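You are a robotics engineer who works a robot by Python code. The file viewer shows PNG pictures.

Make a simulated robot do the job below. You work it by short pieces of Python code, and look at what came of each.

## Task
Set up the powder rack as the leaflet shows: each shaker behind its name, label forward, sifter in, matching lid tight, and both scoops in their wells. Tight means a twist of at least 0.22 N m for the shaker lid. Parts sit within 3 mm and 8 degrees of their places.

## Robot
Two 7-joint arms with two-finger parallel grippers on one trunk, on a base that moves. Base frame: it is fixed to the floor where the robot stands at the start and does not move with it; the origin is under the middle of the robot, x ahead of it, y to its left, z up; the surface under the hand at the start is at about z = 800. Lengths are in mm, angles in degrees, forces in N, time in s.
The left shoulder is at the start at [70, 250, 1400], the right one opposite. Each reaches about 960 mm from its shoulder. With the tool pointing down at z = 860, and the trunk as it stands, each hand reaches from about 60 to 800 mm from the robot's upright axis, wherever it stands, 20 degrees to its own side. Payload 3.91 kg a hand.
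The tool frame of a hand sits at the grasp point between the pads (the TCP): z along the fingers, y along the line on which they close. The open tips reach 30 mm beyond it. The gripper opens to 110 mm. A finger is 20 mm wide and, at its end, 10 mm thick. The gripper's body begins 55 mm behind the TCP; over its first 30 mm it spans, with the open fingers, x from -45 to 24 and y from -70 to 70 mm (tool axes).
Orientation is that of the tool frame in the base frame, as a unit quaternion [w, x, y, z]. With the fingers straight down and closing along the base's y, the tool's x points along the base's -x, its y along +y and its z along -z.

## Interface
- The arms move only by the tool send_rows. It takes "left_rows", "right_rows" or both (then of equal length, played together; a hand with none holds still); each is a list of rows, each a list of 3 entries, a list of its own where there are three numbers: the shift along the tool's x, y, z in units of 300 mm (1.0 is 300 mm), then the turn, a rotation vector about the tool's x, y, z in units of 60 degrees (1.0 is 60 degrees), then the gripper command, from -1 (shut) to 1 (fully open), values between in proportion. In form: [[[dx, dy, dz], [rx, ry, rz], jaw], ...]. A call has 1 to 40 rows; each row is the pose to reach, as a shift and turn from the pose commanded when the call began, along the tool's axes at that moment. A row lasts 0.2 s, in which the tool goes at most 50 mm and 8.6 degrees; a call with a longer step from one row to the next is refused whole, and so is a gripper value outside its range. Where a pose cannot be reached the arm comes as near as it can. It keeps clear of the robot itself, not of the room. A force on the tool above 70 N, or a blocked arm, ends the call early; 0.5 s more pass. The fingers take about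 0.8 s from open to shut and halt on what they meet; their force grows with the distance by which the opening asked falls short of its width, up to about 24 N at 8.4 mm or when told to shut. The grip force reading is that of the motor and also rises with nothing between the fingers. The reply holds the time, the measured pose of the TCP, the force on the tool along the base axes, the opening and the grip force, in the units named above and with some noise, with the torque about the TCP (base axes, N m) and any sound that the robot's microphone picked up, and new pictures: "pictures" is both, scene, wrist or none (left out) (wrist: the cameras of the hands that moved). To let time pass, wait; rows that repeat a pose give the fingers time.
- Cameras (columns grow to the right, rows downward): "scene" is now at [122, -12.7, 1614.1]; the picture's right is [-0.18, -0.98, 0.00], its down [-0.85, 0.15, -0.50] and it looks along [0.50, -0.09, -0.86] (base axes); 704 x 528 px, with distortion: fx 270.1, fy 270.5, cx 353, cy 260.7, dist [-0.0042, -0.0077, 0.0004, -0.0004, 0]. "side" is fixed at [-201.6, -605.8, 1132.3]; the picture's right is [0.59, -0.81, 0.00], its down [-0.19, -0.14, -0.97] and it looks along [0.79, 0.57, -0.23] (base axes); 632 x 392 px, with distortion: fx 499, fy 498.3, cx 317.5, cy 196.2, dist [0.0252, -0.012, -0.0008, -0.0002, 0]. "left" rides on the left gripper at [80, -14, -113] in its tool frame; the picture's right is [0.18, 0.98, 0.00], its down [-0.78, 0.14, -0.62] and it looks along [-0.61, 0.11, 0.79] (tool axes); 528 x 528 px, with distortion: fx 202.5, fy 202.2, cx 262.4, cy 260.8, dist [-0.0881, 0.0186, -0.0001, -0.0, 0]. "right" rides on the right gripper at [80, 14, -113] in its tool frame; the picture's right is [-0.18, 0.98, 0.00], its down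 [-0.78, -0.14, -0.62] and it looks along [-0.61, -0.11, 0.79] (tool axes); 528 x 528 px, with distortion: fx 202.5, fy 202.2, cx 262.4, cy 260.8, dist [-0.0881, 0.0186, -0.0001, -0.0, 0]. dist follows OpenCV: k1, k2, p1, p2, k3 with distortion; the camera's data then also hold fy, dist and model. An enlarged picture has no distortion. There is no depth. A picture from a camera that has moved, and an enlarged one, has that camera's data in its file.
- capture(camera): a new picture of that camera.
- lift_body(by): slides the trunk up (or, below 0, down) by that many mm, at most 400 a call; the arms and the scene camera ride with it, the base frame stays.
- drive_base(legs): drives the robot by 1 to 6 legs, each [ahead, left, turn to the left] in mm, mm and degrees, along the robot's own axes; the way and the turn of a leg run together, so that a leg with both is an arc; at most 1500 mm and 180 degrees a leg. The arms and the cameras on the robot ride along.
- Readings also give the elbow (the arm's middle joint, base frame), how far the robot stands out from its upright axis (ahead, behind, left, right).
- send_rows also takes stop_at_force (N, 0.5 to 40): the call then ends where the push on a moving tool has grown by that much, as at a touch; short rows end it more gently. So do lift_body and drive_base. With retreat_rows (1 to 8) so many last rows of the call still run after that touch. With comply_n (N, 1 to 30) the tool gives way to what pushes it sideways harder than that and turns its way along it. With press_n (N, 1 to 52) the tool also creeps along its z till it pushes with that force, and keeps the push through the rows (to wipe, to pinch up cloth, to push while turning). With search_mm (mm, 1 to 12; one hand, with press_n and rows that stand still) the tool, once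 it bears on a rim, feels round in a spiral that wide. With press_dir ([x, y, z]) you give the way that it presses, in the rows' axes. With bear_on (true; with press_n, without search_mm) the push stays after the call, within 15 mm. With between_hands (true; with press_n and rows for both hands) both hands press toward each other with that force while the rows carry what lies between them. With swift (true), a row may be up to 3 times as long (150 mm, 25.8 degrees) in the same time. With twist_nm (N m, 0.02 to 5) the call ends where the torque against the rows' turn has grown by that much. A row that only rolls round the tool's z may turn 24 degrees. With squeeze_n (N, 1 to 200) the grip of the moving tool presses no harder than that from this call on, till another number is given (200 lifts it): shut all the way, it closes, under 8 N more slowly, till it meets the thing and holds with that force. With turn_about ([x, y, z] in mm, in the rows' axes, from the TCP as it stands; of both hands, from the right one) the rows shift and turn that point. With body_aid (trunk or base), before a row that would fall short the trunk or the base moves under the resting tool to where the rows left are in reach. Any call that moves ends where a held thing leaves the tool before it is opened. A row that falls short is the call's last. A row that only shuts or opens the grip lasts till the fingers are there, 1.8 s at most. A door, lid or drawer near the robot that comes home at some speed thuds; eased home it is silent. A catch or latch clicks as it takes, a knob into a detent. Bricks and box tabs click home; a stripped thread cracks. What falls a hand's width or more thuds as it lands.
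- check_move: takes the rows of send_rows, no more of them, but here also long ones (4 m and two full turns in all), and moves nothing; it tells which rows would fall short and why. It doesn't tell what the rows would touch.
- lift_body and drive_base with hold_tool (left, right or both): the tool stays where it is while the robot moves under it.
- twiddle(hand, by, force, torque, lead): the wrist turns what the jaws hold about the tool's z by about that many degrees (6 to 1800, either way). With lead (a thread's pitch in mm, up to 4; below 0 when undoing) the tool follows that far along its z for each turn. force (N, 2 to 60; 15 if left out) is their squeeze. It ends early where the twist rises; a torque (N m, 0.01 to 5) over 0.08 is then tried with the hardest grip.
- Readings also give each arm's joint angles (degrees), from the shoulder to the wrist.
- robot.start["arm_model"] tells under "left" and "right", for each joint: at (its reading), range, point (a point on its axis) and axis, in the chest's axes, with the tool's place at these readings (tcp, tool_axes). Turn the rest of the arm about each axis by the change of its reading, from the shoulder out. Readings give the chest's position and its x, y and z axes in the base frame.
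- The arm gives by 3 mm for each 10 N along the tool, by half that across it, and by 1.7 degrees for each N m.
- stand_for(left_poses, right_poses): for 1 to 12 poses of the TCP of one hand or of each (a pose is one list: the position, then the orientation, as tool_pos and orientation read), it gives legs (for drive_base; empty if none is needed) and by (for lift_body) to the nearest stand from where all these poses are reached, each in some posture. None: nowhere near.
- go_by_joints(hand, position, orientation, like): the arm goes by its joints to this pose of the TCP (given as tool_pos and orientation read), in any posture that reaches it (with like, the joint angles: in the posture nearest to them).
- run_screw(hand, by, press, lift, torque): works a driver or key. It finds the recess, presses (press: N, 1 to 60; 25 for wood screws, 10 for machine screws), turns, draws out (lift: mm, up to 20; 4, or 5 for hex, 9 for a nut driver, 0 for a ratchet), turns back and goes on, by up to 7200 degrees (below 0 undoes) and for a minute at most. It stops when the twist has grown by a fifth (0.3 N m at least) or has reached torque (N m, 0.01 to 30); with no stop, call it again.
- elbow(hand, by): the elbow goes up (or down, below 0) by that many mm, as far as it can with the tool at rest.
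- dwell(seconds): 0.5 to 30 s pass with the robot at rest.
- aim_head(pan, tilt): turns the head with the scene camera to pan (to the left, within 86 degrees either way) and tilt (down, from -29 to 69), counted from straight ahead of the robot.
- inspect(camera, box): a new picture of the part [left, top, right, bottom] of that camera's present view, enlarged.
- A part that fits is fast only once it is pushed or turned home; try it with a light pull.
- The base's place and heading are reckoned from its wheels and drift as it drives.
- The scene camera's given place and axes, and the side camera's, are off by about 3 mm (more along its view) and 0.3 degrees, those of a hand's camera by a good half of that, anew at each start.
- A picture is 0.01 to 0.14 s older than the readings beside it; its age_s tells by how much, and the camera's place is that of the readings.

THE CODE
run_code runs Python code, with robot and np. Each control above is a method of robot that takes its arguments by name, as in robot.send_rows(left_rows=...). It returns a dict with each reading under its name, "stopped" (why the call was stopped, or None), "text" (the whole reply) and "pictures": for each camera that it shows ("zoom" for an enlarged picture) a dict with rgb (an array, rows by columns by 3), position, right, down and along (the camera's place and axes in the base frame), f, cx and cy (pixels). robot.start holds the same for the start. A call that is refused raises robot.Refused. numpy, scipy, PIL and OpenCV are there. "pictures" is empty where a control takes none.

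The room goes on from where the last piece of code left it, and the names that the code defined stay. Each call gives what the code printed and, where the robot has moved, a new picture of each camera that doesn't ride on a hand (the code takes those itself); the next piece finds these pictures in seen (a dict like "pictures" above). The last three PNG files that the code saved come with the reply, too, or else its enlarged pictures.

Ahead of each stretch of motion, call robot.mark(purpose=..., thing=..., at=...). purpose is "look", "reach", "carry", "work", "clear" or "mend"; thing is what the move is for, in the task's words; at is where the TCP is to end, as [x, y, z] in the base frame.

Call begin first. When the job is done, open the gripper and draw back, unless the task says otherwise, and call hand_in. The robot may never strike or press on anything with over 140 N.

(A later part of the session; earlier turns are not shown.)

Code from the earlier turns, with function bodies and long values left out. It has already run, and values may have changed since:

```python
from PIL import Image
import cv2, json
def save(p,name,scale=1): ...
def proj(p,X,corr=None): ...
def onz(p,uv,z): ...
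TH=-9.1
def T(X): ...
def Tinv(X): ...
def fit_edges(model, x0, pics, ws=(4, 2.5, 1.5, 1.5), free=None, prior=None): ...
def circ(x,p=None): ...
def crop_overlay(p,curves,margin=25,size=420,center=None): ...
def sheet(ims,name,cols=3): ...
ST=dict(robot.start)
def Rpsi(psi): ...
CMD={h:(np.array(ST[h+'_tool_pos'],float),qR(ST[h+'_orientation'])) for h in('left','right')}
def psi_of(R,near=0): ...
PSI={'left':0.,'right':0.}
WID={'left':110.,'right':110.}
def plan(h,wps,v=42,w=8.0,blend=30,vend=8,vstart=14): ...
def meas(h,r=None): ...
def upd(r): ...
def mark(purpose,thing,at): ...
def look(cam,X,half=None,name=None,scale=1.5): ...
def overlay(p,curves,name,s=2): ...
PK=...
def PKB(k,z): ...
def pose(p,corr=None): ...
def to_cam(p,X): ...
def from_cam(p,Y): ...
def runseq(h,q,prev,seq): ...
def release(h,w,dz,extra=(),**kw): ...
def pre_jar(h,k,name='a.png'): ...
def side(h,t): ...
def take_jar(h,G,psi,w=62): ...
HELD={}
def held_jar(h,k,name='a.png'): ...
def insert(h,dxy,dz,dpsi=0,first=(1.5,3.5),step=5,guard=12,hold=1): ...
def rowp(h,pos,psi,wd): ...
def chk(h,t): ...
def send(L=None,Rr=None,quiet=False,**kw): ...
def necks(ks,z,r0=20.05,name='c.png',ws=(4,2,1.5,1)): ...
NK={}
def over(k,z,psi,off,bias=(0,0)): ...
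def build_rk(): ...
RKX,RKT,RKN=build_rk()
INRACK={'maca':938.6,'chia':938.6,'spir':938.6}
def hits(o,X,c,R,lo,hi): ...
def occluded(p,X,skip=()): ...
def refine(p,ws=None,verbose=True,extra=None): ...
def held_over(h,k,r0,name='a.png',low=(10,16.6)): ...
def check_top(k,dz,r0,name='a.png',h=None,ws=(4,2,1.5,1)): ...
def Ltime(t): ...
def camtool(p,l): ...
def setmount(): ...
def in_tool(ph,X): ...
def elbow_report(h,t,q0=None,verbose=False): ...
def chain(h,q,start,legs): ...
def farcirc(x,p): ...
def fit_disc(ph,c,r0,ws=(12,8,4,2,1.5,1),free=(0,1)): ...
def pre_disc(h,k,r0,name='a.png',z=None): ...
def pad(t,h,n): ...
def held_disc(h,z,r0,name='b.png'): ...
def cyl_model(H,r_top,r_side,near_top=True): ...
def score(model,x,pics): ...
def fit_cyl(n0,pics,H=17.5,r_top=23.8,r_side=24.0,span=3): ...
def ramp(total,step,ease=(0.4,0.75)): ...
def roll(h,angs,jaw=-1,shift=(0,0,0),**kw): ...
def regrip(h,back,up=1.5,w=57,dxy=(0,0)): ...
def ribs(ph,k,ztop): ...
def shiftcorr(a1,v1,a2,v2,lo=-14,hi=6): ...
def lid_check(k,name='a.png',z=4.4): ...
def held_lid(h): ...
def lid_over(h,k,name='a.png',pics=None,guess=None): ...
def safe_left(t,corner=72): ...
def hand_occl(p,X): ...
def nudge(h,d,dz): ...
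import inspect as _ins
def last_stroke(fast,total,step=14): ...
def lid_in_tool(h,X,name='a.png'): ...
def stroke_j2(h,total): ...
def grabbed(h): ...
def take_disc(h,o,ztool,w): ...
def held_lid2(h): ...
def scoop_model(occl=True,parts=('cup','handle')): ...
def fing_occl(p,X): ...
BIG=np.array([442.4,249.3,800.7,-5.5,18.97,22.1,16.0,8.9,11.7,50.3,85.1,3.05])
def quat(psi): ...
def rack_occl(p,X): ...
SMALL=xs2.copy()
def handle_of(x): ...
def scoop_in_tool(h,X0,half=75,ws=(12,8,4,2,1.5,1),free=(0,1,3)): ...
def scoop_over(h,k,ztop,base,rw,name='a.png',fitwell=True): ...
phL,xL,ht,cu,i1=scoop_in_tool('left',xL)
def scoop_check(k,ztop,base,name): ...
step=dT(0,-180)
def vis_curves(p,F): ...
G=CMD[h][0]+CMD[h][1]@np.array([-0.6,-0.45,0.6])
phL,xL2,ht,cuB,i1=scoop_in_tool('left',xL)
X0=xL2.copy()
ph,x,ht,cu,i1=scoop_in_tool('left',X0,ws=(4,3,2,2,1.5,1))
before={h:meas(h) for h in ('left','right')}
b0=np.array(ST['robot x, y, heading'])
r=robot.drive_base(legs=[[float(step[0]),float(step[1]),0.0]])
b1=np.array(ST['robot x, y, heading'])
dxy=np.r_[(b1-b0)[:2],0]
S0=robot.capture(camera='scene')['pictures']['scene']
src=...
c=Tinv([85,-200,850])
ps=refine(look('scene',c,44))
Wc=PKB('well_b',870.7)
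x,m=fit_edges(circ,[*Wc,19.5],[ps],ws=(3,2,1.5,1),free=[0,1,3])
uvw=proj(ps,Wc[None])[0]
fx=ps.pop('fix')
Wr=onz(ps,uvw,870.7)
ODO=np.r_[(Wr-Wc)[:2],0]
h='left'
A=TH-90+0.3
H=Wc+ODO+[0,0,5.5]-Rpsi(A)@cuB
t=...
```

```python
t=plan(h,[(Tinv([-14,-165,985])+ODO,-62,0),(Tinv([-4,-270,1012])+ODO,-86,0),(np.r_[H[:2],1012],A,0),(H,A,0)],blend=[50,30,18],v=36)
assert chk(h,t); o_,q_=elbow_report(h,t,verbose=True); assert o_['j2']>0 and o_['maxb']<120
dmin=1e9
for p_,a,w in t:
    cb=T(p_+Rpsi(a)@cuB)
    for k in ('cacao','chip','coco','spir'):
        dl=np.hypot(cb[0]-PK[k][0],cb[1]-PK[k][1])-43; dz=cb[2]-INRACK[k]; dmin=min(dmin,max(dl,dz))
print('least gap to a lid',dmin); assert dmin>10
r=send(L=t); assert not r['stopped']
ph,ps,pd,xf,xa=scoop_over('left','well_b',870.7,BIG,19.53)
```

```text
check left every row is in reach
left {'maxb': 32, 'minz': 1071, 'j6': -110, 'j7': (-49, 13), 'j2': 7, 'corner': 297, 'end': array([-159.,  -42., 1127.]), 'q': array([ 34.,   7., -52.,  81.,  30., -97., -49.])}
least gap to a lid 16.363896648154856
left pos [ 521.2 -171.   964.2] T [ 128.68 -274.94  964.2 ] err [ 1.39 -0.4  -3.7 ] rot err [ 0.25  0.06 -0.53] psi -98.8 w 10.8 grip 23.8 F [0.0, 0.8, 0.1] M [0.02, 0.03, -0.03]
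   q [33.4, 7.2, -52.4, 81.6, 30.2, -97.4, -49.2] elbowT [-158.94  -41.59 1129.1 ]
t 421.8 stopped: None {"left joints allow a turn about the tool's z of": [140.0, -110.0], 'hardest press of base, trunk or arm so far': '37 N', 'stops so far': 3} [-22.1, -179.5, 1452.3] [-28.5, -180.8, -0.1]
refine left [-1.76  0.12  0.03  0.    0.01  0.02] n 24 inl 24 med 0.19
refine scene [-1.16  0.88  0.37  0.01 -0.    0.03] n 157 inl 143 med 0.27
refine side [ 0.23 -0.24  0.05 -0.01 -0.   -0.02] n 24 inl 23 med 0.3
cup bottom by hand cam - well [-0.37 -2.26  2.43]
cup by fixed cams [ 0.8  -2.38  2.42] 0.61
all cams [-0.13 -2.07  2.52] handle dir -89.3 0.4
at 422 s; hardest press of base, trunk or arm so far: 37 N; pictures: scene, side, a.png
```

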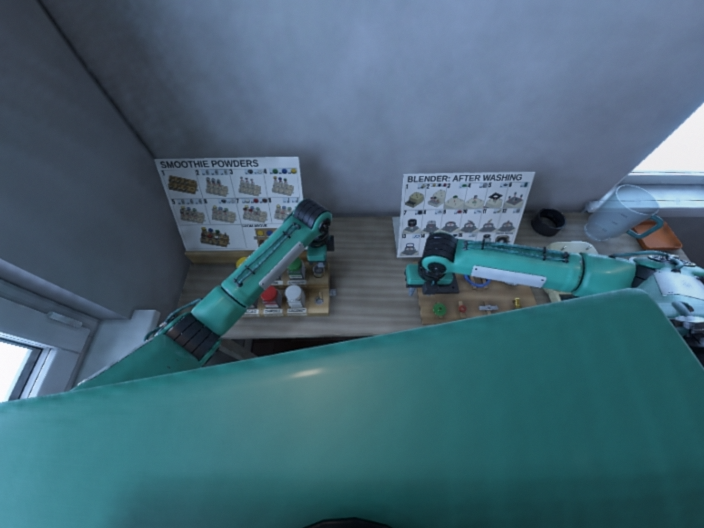

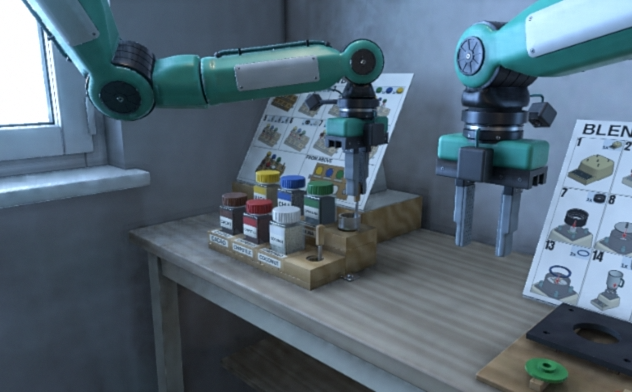

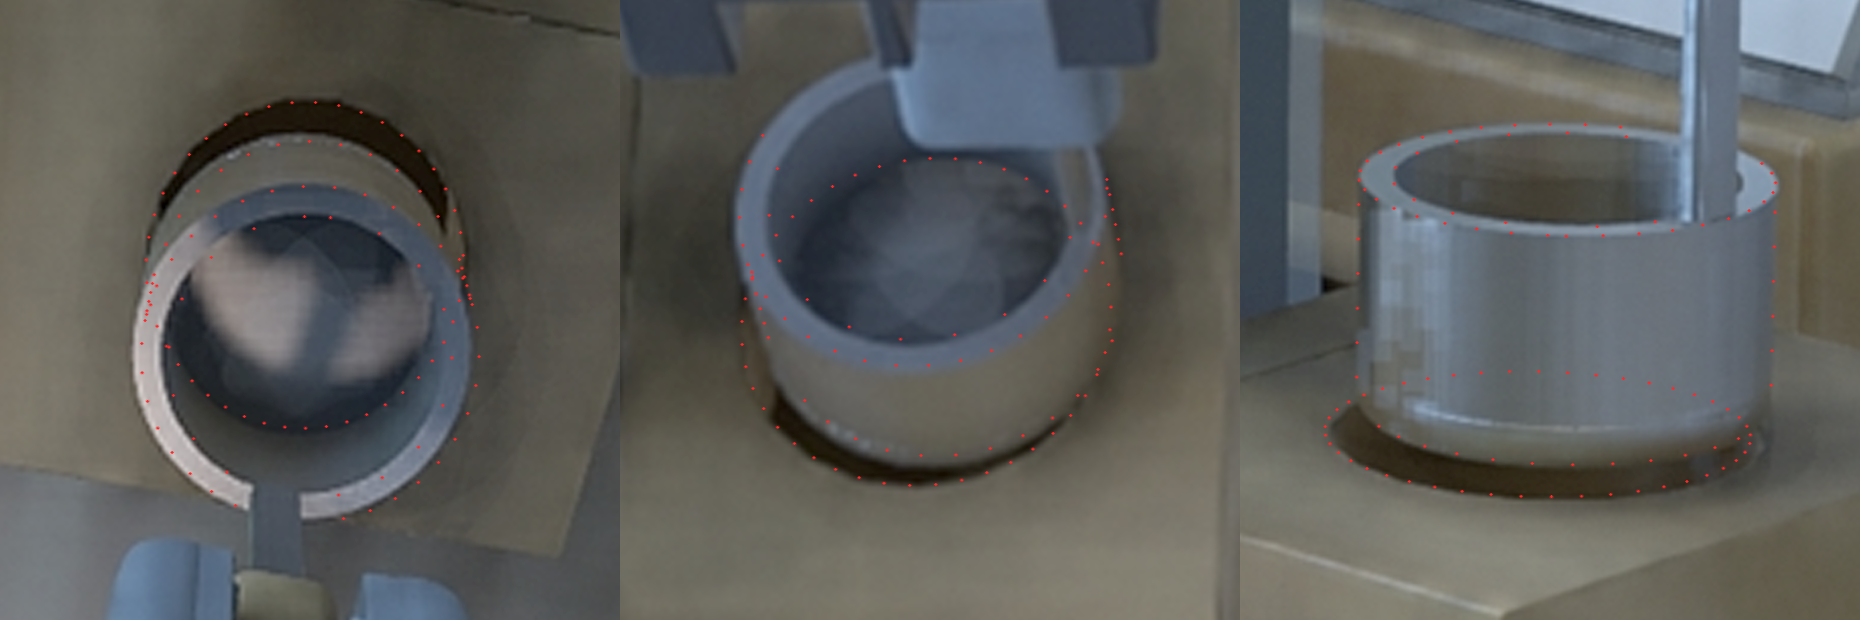

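```python
def well_vs_cup(pics,xc,k,ztop,rw,name='a.png'):
    c=PKB(k,ztop); out=[]; ims=[]
    for p in pics:
        o,_=pose(p); X,Tn=circ([*c,rw]); keep=np.ones(len(X),bool)
        for z in np.linspace(-0.5,xc[5]+0.5,12):
            s=(xc[2]+z-o[2])/(X[:,2]-o[2]); Q=o+(X-o)*s[:,None]; keep&=np.hypot(*(Q[:,:2]-xc[:2]).T)>xc[4]+0.6-(1.2 if z<1 else 0)
        keep&=~fing_occl(p,X+[0,0,0.5])
        def wm(x,pp): X,Tn=circ(x); return X[keep],Tn[keep]
        if keep.sum()>=8: xw,mw=fit_edges(wm,[*c,rw],[p],ws=(3,2,1.5,1),free=[0,1])
        else: xw,mw=np.r_[c,rw],-1
        md=scoop_model(parts=('cup',)); x,m=fit_edges(md,xc,[p],ws=(7,4,3,2,1.5,1),free=[0,1])
        print(p['cam'],'well',(T(xw[:3])-T(c))[:2],keep.sum(),round(mw,2),'cup',(T(x[:3])-T(c))[:2],round(m,2),'cup-well',(T(x[:3])-T(xw[:3])))
        ims.append(crop_overlay(p,[md(x,p)[0][::2]]+([wm(xw,p)[0]] if keep.any() else []),25,620))
    sheet(ims,name)
well_vs_cup([ph,ps,pd],xa,'well_b',870.7,19.53)
```

```text
left well [0.04 0.22] 42 0.2 cup [-0.19 -2.1 ] 0.27 cup-well [-0.23 -2.32  2.52]
scene well [ 0.03 -0.02] 39 0.18 cup [-0.14 -1.99] 0.22 cup-well [-0.16 -1.98  2.52]
side well [-0.22 -1.12] 52 0.26 cup [ 0.69 -2.65] 0.27 cup-well [ 0.91 -1.54  2.52]
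at 422 s; hardest press of base, trunk or arm so far: 37 N; pictures: a.png
```

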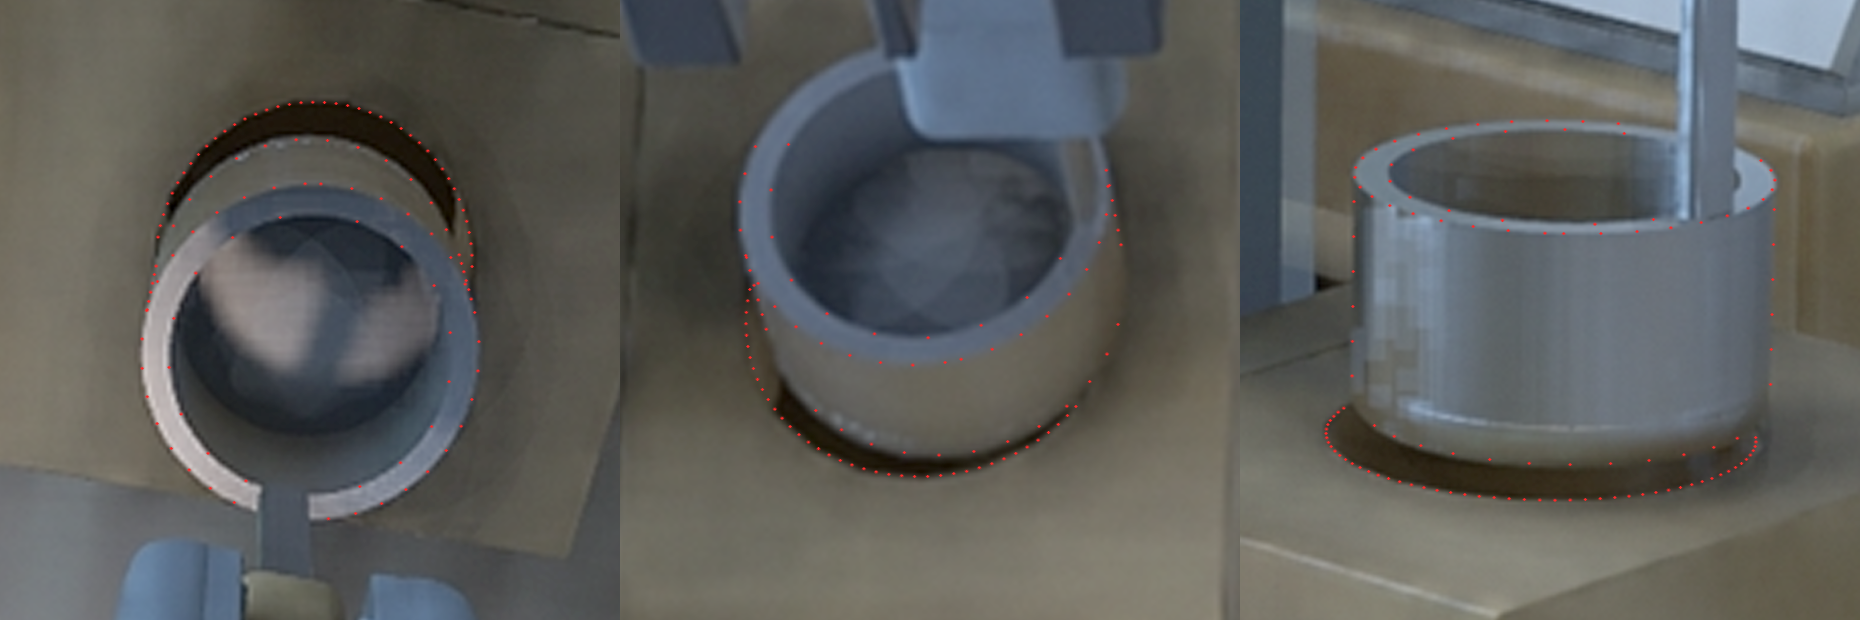

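```python
HELD['left']=(to_cam(ph,xa[:3]),in_tool(ph,xa[:3]),ph,xa)
r=nudge('left',(0.0,1.9),0.8)
ph,ps,pd,xf,xa=scoop_over('left','well_b',870.7,BIG,19.53,'b.png')
well_vs_cup([ph,ps,pd],xa,'well_b',870.7,19.53)
```

```text
left pos [ 520.5 -169.6  965.1] T [ 127.77 -273.67  965.1 ] err [ 0.39 -0.88 -2.  ] rot err [ 0.09  0.07 -0.53] psi -98.8 w 10.8 grip 24.1 F [-0.5, 0.8, -0.6] M [0.0, -0.02, 0.0]
   q [33.3, 7.4, -52.4, 81.8, 30.2, -97.4, -49.2] elbowT [-159.47  -39.55 1125.7 ]
t 422.5 stopped: None {"left joints allow a turn about the tool's z of": [140.0, -110.0], 'hardest press of base, trunk or arm so far': '37 N', 'stops so far': 3} [-22.0, -179.4, 1452.3] [-28.5, -180.8, -0.1]
refine left [-1.48  0.96  0.02  0.01  0.01 -0.  ] n 25 inl 25 med 0.2
refine scene [-0.82  0.92  0.17  0.    0.    0.02] n 158 inl 143 med 0.27
refine side [ 0.24 -0.24  0.06 -0.01 -0.   -0.02] n 24 inl 23 med 0.3
cup bottom by hand cam - well [-0.33 -0.72  3.03]
cup by fixed cams [-0.42 -0.91  2.21] 0.46
all cams [-0.26 -1.09  2.12] handle dir -88.9 0.46
left well [0.11 0.24] 39 0.2 cup [-0.29 -1.01] 0.21 cup-well [-0.4  -1.25  2.12]
scene well [-0.02 -0.05] 40 0.17 cup [-0.54 -0.78] 0.3 cup-well [-0.52 -0.73  2.12]
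side well [-0.22 -1.14] 53 0.35 cup [ 0.37 -1.41] 0.3 cup-well [ 0.59 -0.28  2.12]
at 423 s; hardest press of base, trunk or arm so far: 37 N; pictures: scene, side, b.png, a.png
```

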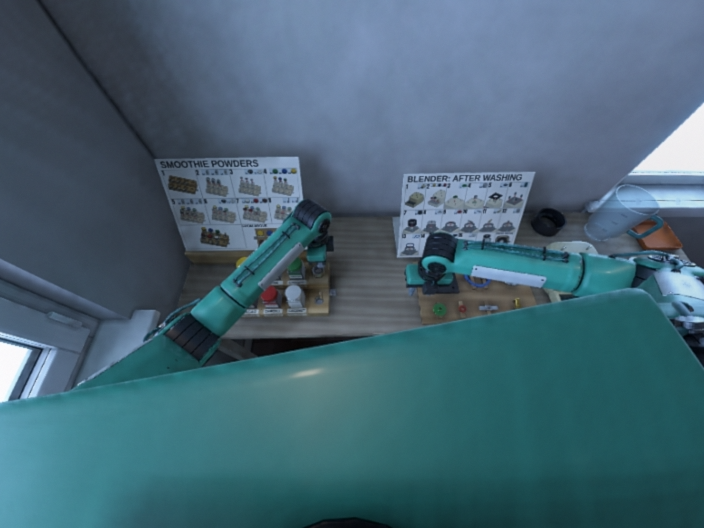

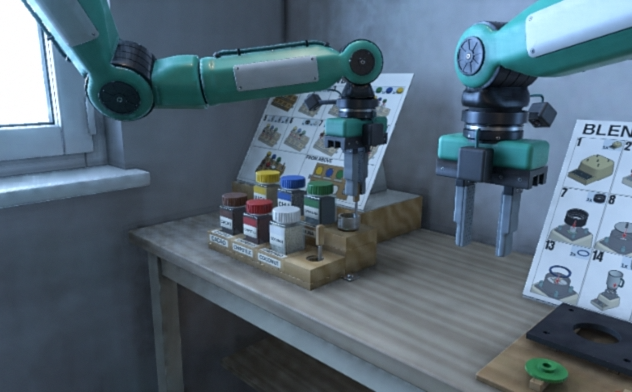

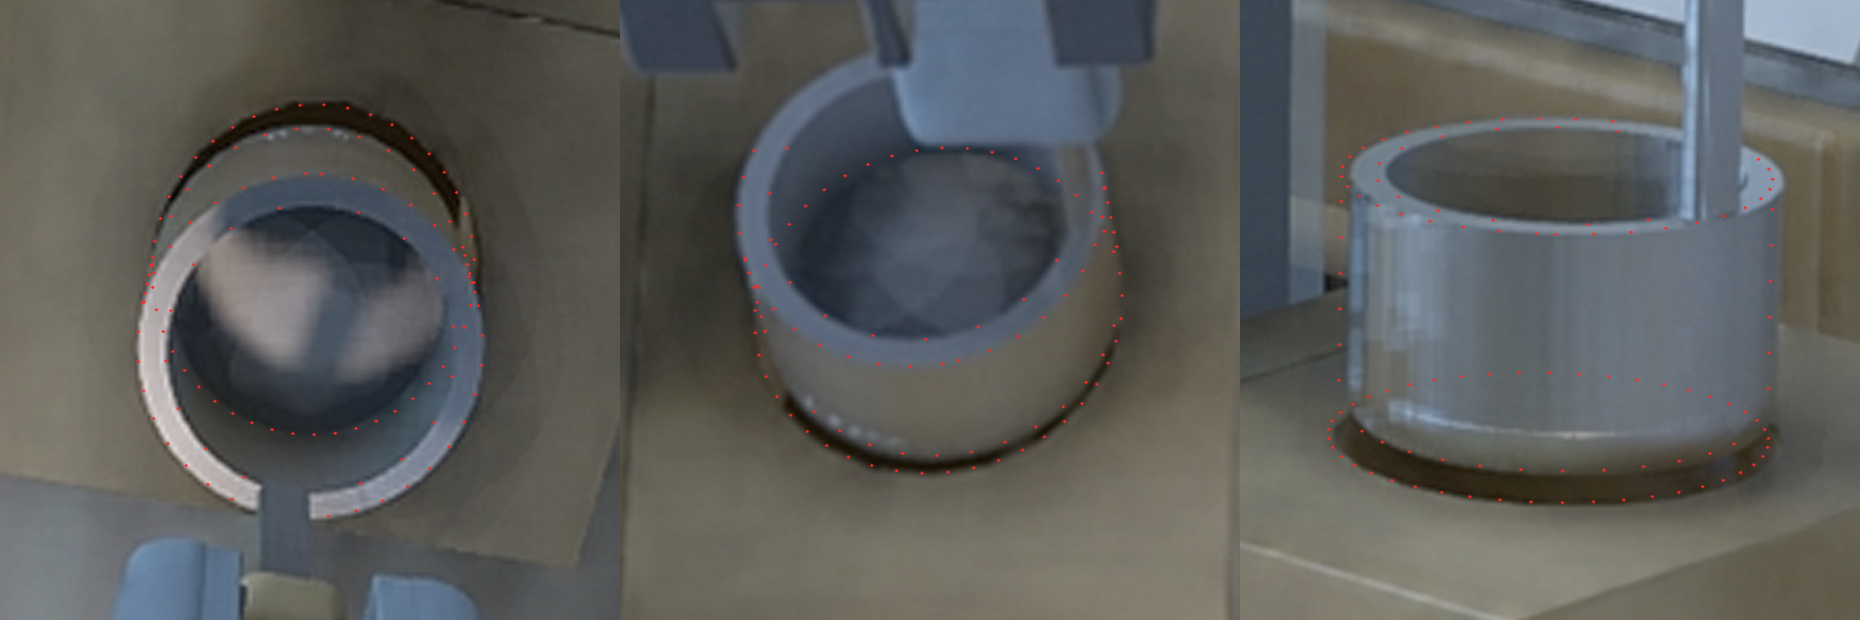

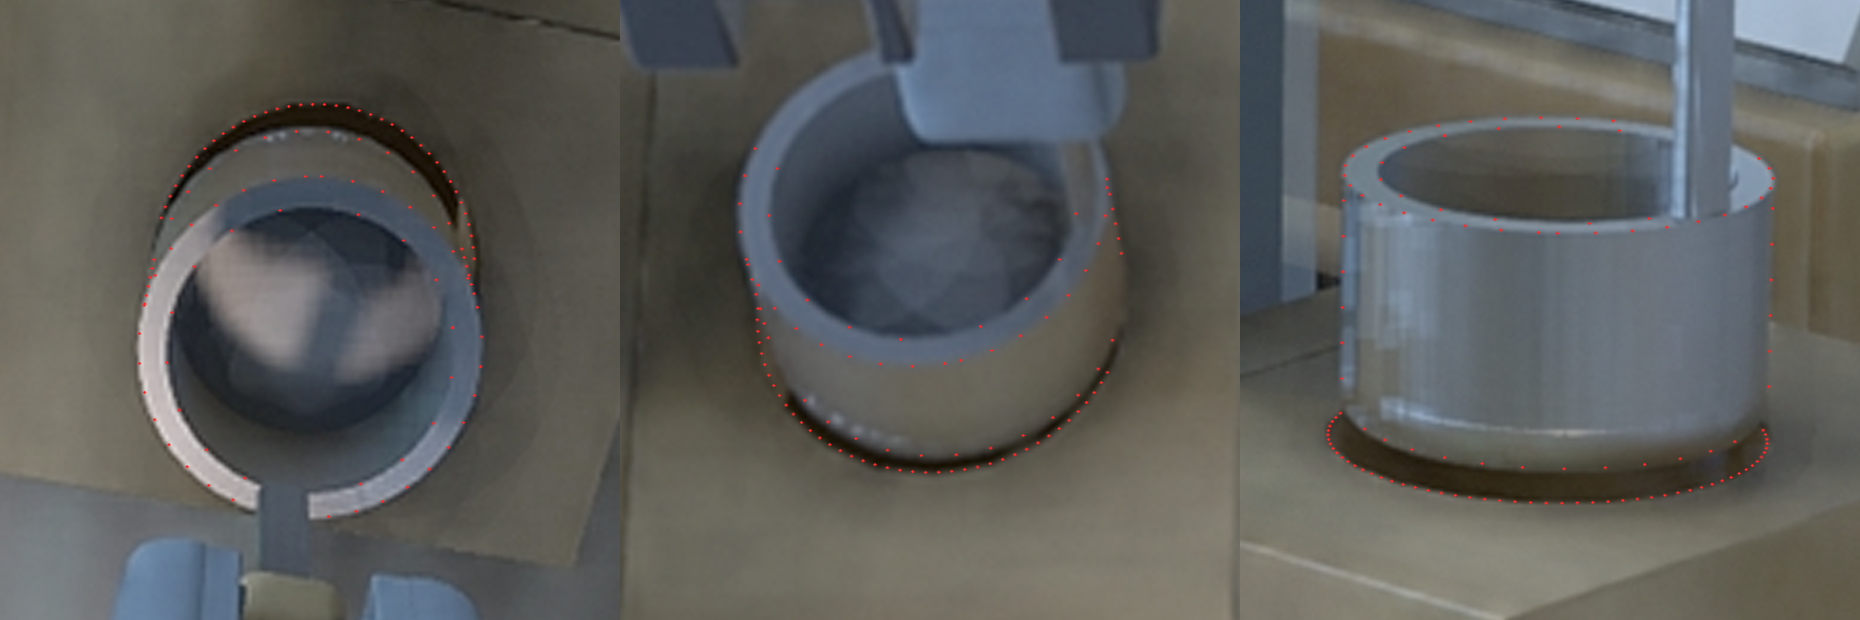

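```python
r=insert('left',(0.35,1.0),25.6,first=(0.3,1.5,3.5,6.0),step=5,guard=7)
ph,ps,pd,xf,xa=scoop_over('left','well_b',870.7,BIG,19.53)
```

```text
left pos [ 521.3 -169.   938.8] T [ 128.47 -272.95  938.8 ] err [ 0.68 -1.21 -2.7 ] rot err [ 0.25  0.06 -0.53] psi -98.8 w 10.8 grip 23.6 F [-0.2, 0.4, -0.6] M [0.02, 0.01, 0.01]
   q [32.6, 7.0, -53.1, 78.5, 29.4, -94.0, -50.2] elbowT [-166.33  -40.34 1124.  ]
t 424.5 stopped: None {"left joints allow a turn about the tool's z of": [140.0, -110.0], 'hardest press of base, trunk or arm so far': '37 N', 'stops so far': 3} [-22.0, -179.4, 1452.3] [-28.5, -180.8, -0.1]
refine left [-2.22 -0.15  0.05 -0.    0.01 -0.04] n 19 inl 19 med 0.14
refine scene [-0.84  0.76  0.25  0.01 -0.    0.04] n 144 inl 131 med 0.25
refine side [ 0.24 -0.24  0.06 -0.01 -0.   -0.02] n 24 inl 23 med 0.31
cup bottom by hand cam - well [  0.44   0.34 -23.91]
cup by fixed cams [  0.61   0.15 -22.75] 0.28
all cams [  0.62   0.3  -22.85] handle dir -85.5 0.4
at 425 s; hardest press of base, trunk or arm so far: 37 N; pictures: scene, side, a.png
```

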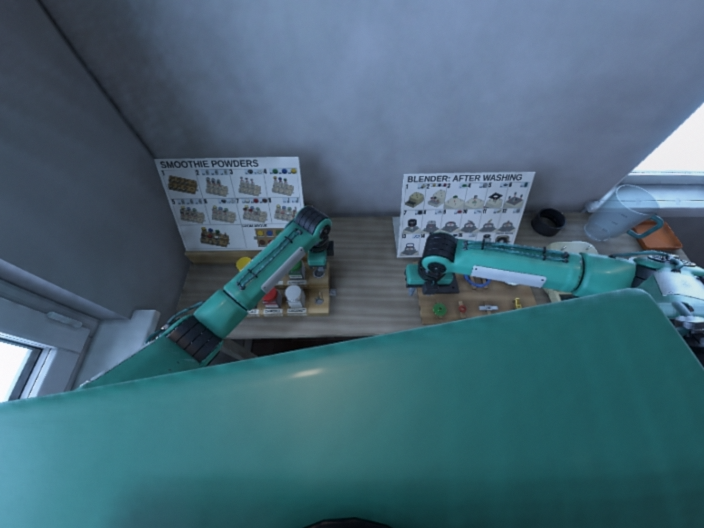

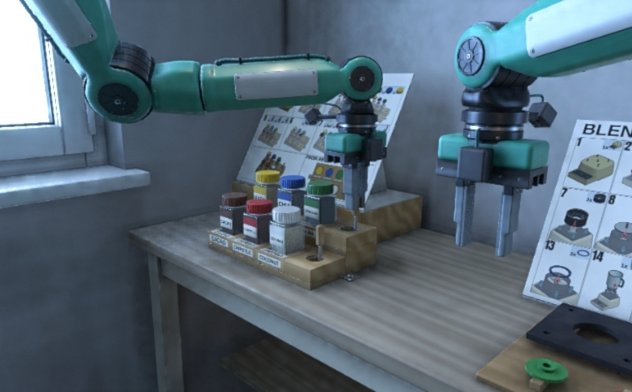

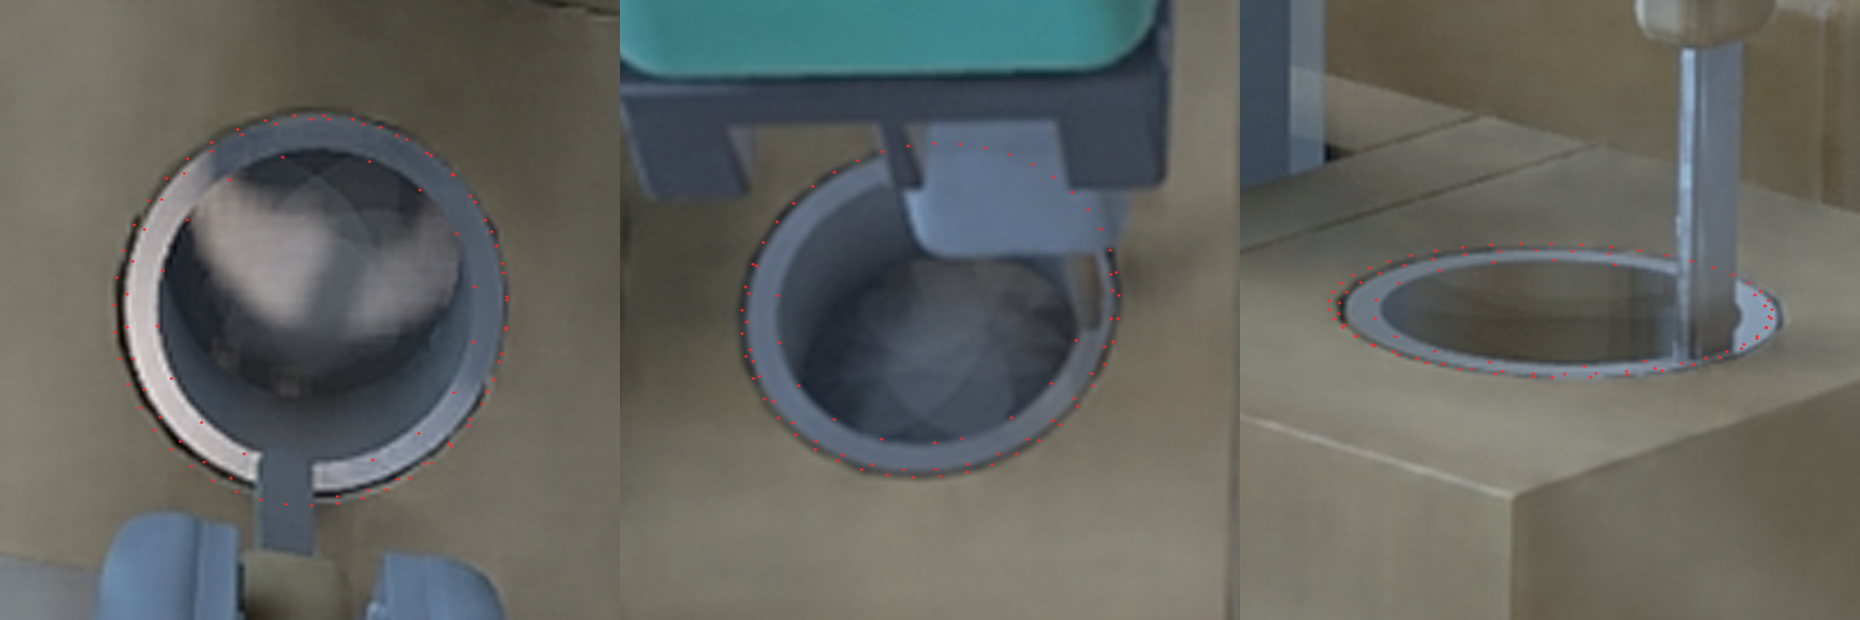

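```python
h='left'; p0=CMD[h][0]-[0,0,1.3]; A=PSI[h]
keep=(CMD[h],WID[h]); CMD[h]=(p0,CMD[h][1])
E=Tinv([-70,-190,1000])
tL=[(p0,A,0)]+release(h,28,56,extra=[(E,A,90)],blend=10,v=32)
CMD[h],WID[h]=keep
print([(T(p).round(0).tolist(),round(a),round(w)) for p,a,w in tL])
o_,q_=elbow_report(h,tL,verbose=True); assert chk(h,tL) and o_['j2']>0 and o_['j6']>=-110 and o_['maxb']<150
n=len(tL); tR=[(CMD['right'][0],PSI['right'],w) for w in np.r_[[40]*4,np.linspace(40,90,n-4)]]
mark('clear','big scoop',E)
r=send(L=tL,Rr=tR); assert not r['stopped']
xB=scoop_check('well_b',870.7,BIG,'a.png'); xS=scoop_check('well_f',836.7,SMALL,'b.png')
```

```text
[([128.0, -272.0, 940.0], -99, 0), ([128.0, -272.0, 940.0], -99, 28), ([128.0, -272.0, 940.0], -99, 28), ([128.0, -272.0, 955.0], -99, 28), ([128.0, -272.0, 981.0], -99, 28), ([110.0, -265.0, 997.0], -99, 33), ([83.0, -253.0, 997.0], -99, 42), ([55.0, -242.0, 998.0], -99, 51), ([28.0, -230.0, 998.0], -99, 59), ([-0.0, -219.0, 999.0], -99, 68), ([-27.0, -208.0, 999.0], -99, 76), ([-47.0, -199.0, 1000.0], -99, 83), ([-62.0, -193.0, 1000.0], -99, 87), ([-70.0, -190.0, 1000.0], -99, 90)]
left {'maxb': 80, 'minz': 1105, 'j6': -106, 'j7': (-50, -40), 'j2': 7, 'corner': 294, 'end': array([-310.,   80., 1108.]), 'q': array([  14.,   29.,  -50.,  121.,   30., -105.,  -40.])}
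check left every row is in reach
left pos [341.7 -54.1 999.2] T [ -67.05 -187.9   999.2 ] err [ 3.25  1.61 -0.8 ] rot err [ 0.17  0.15 -0.44] psi -98.8 w 89.8 grip 0.1 F [-0.1, 1.6, 1.1] M [0.01, 0.03, 0.02]
   q [14.4, 28.7, -50.5, 120.8, 30.3, -105.4, -40.0] elbowT [-309.83   80.38 1107.  ]
right pos [ 370.  -437.6  964.7] T [  21.55 -562.1   964.7 ] err [ 1.73 -2.05 -0.3 ] rot err [ 0.13  0.22 -0.06] psi 170.3 w 89.7 grip 0.0 F [0.3, 0.1, -0.1] M [-0.01, -0.02, -0.01]
   q [32.1, 54.5, -70.9, 116.3, 48.2, -77.8, -109.7] elbowT [-120.02 -895.38 1247.6 ]
t 428.0 stopped: None {"left joints allow a turn about the tool's z of": [190.0, -160.0], "right joints allow a turn about the tool's z of": [350.0, -70.0], 'hardest press of base, trunk or arm so far': '37 N', 'stops so far': 3} [-24.3, -178.4, 1452.4] [-28.5, -180.8, -0.1]
well_b cup bottom - well top centre [  0.58   0.35 -24.91] handle dir -86.6 0.34
well_f cup bottom - well top centre [  0.2   -0.24 -24.29] handle dir -89.2 0.34
at 428 s; hardest press of base, trunk or arm so far: 37 N; pictures: scene, side, a.png, b.png
```

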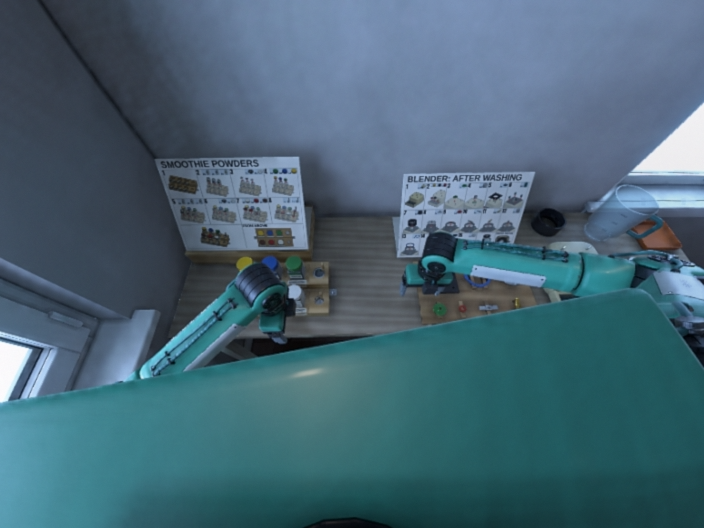

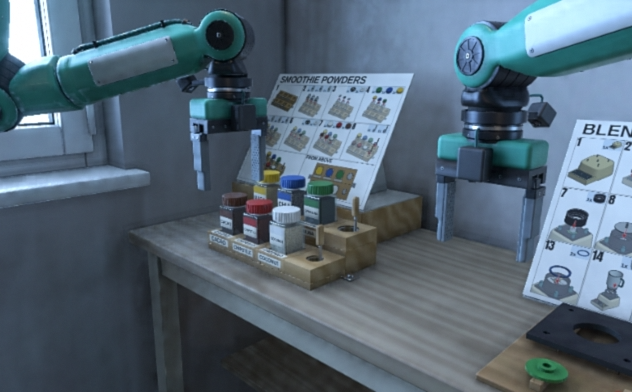

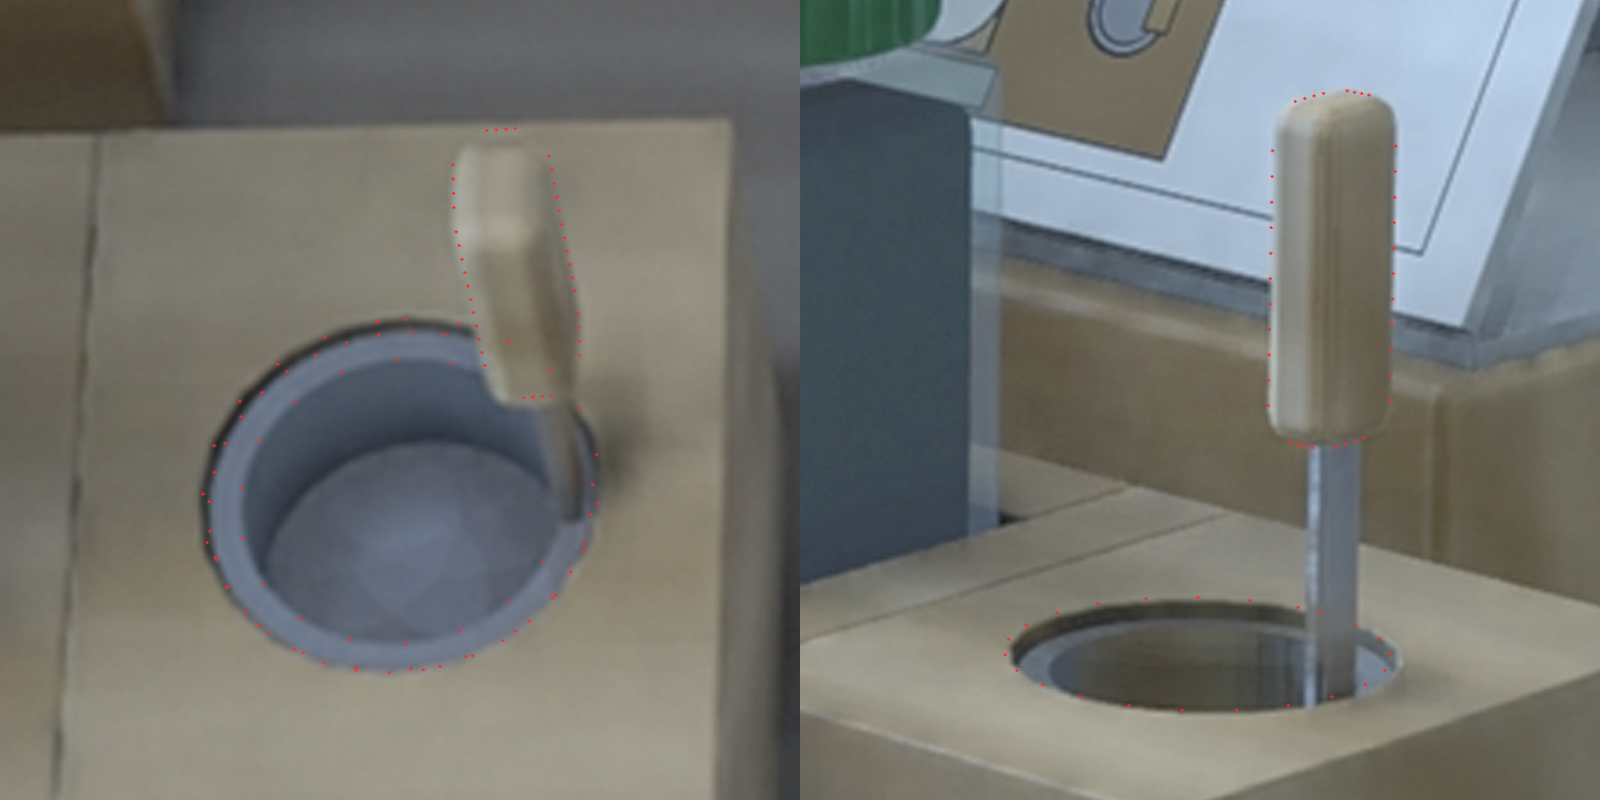

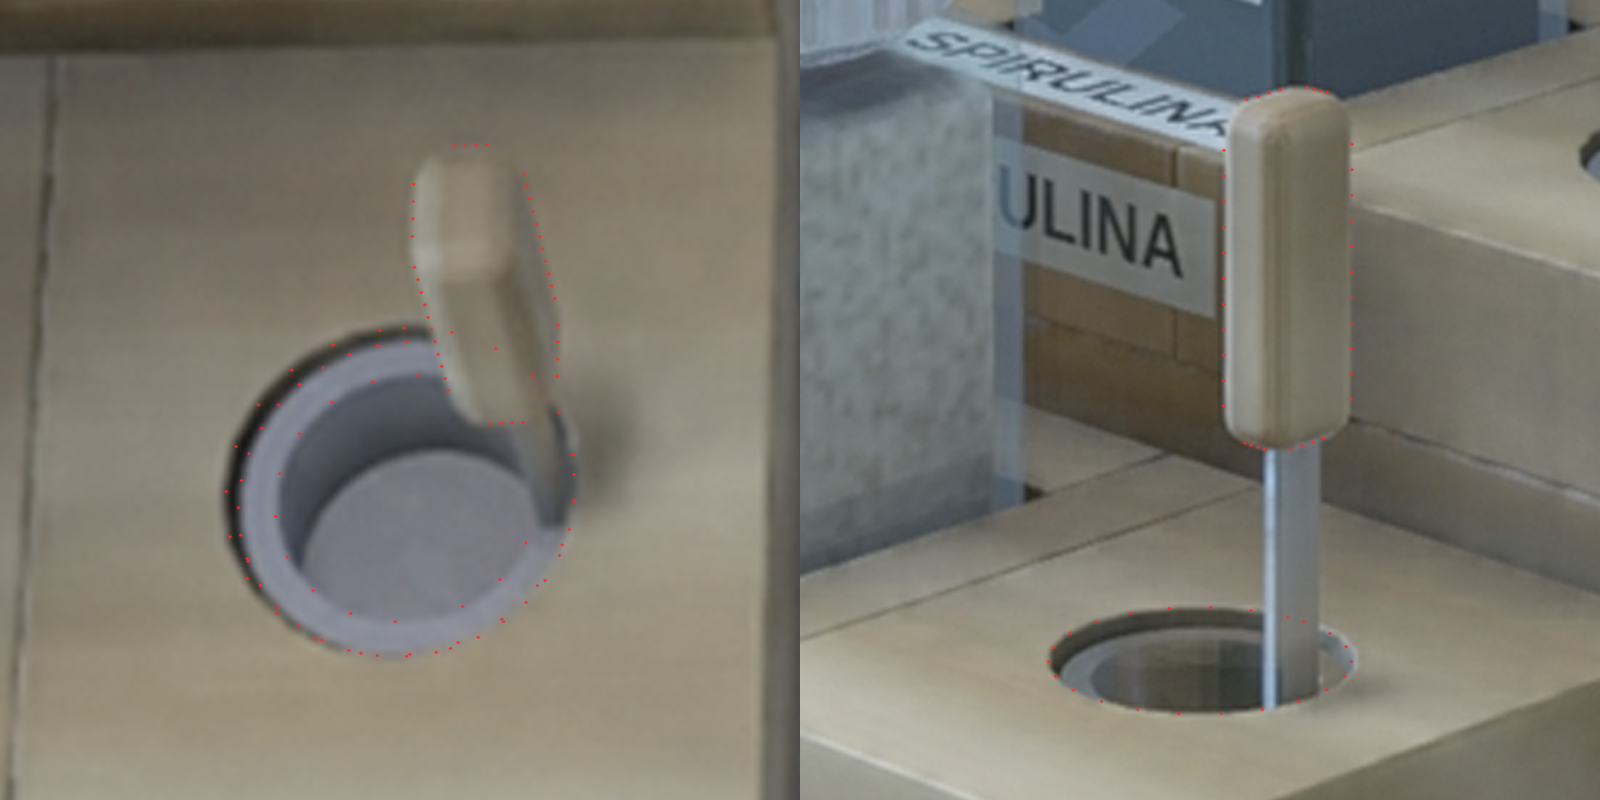

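```python
pd=refine(look('side',Tinv([85,-150,880]),62),verbose=False)
save(pd,'a.png',2.4)
for k in ('maca','chia','spir','cacao','chip','coco'):
    c=PKB(k,NK[k][2]+4.4); q=refine(look('side',c-[0,0,25],33),verbose=False)
    md=cyl_model(17.5,23.8,24); x,m=fit_edges(md,c,[q],ws=(4,2,1.5,1),free=[1,2])
    print(k,'lid top - place (side camera)',(T(x)-[*PK[k],NK[k][2]]).round(1),round(m,2))
ps=look('scene',Tinv([100,-650,830]),120); save(ps,'b.png',2)
now=robot.capture(camera='side')['pictures']['side']['rgb']
Image.fromarray(np.hstack([cv2.resize(a,None,fx=1.5,fy=1.5,interpolation=cv2.INTER_CUBIC) for a in (robot.start['pictures']['side']['rgb'],now)])).save('c.png')
```

```text
refine: rack not in view side
maca lid top - place (side camera) [ 0.1 -0.9  4.5] 0.3
refine: rack not in view side
chia lid top - place (side camera) [ 0.1 -0.8  4.5] 0.39
spir lid top - place (side camera) [ 0.2 -1.3  4.4] 0.36
cacao lid top - place (side camera) [ 0.  -0.2  4.3] 0.34
chip lid top - place (side camera) [ 0.  -0.2  4.4] 0.36
coco lid top - place (side camera) [-0.   0.   4.5] 0.46
at 428 s; hardest press of base, trunk or arm so far: 37 N; pictures: a.png, b.png, c.png
```

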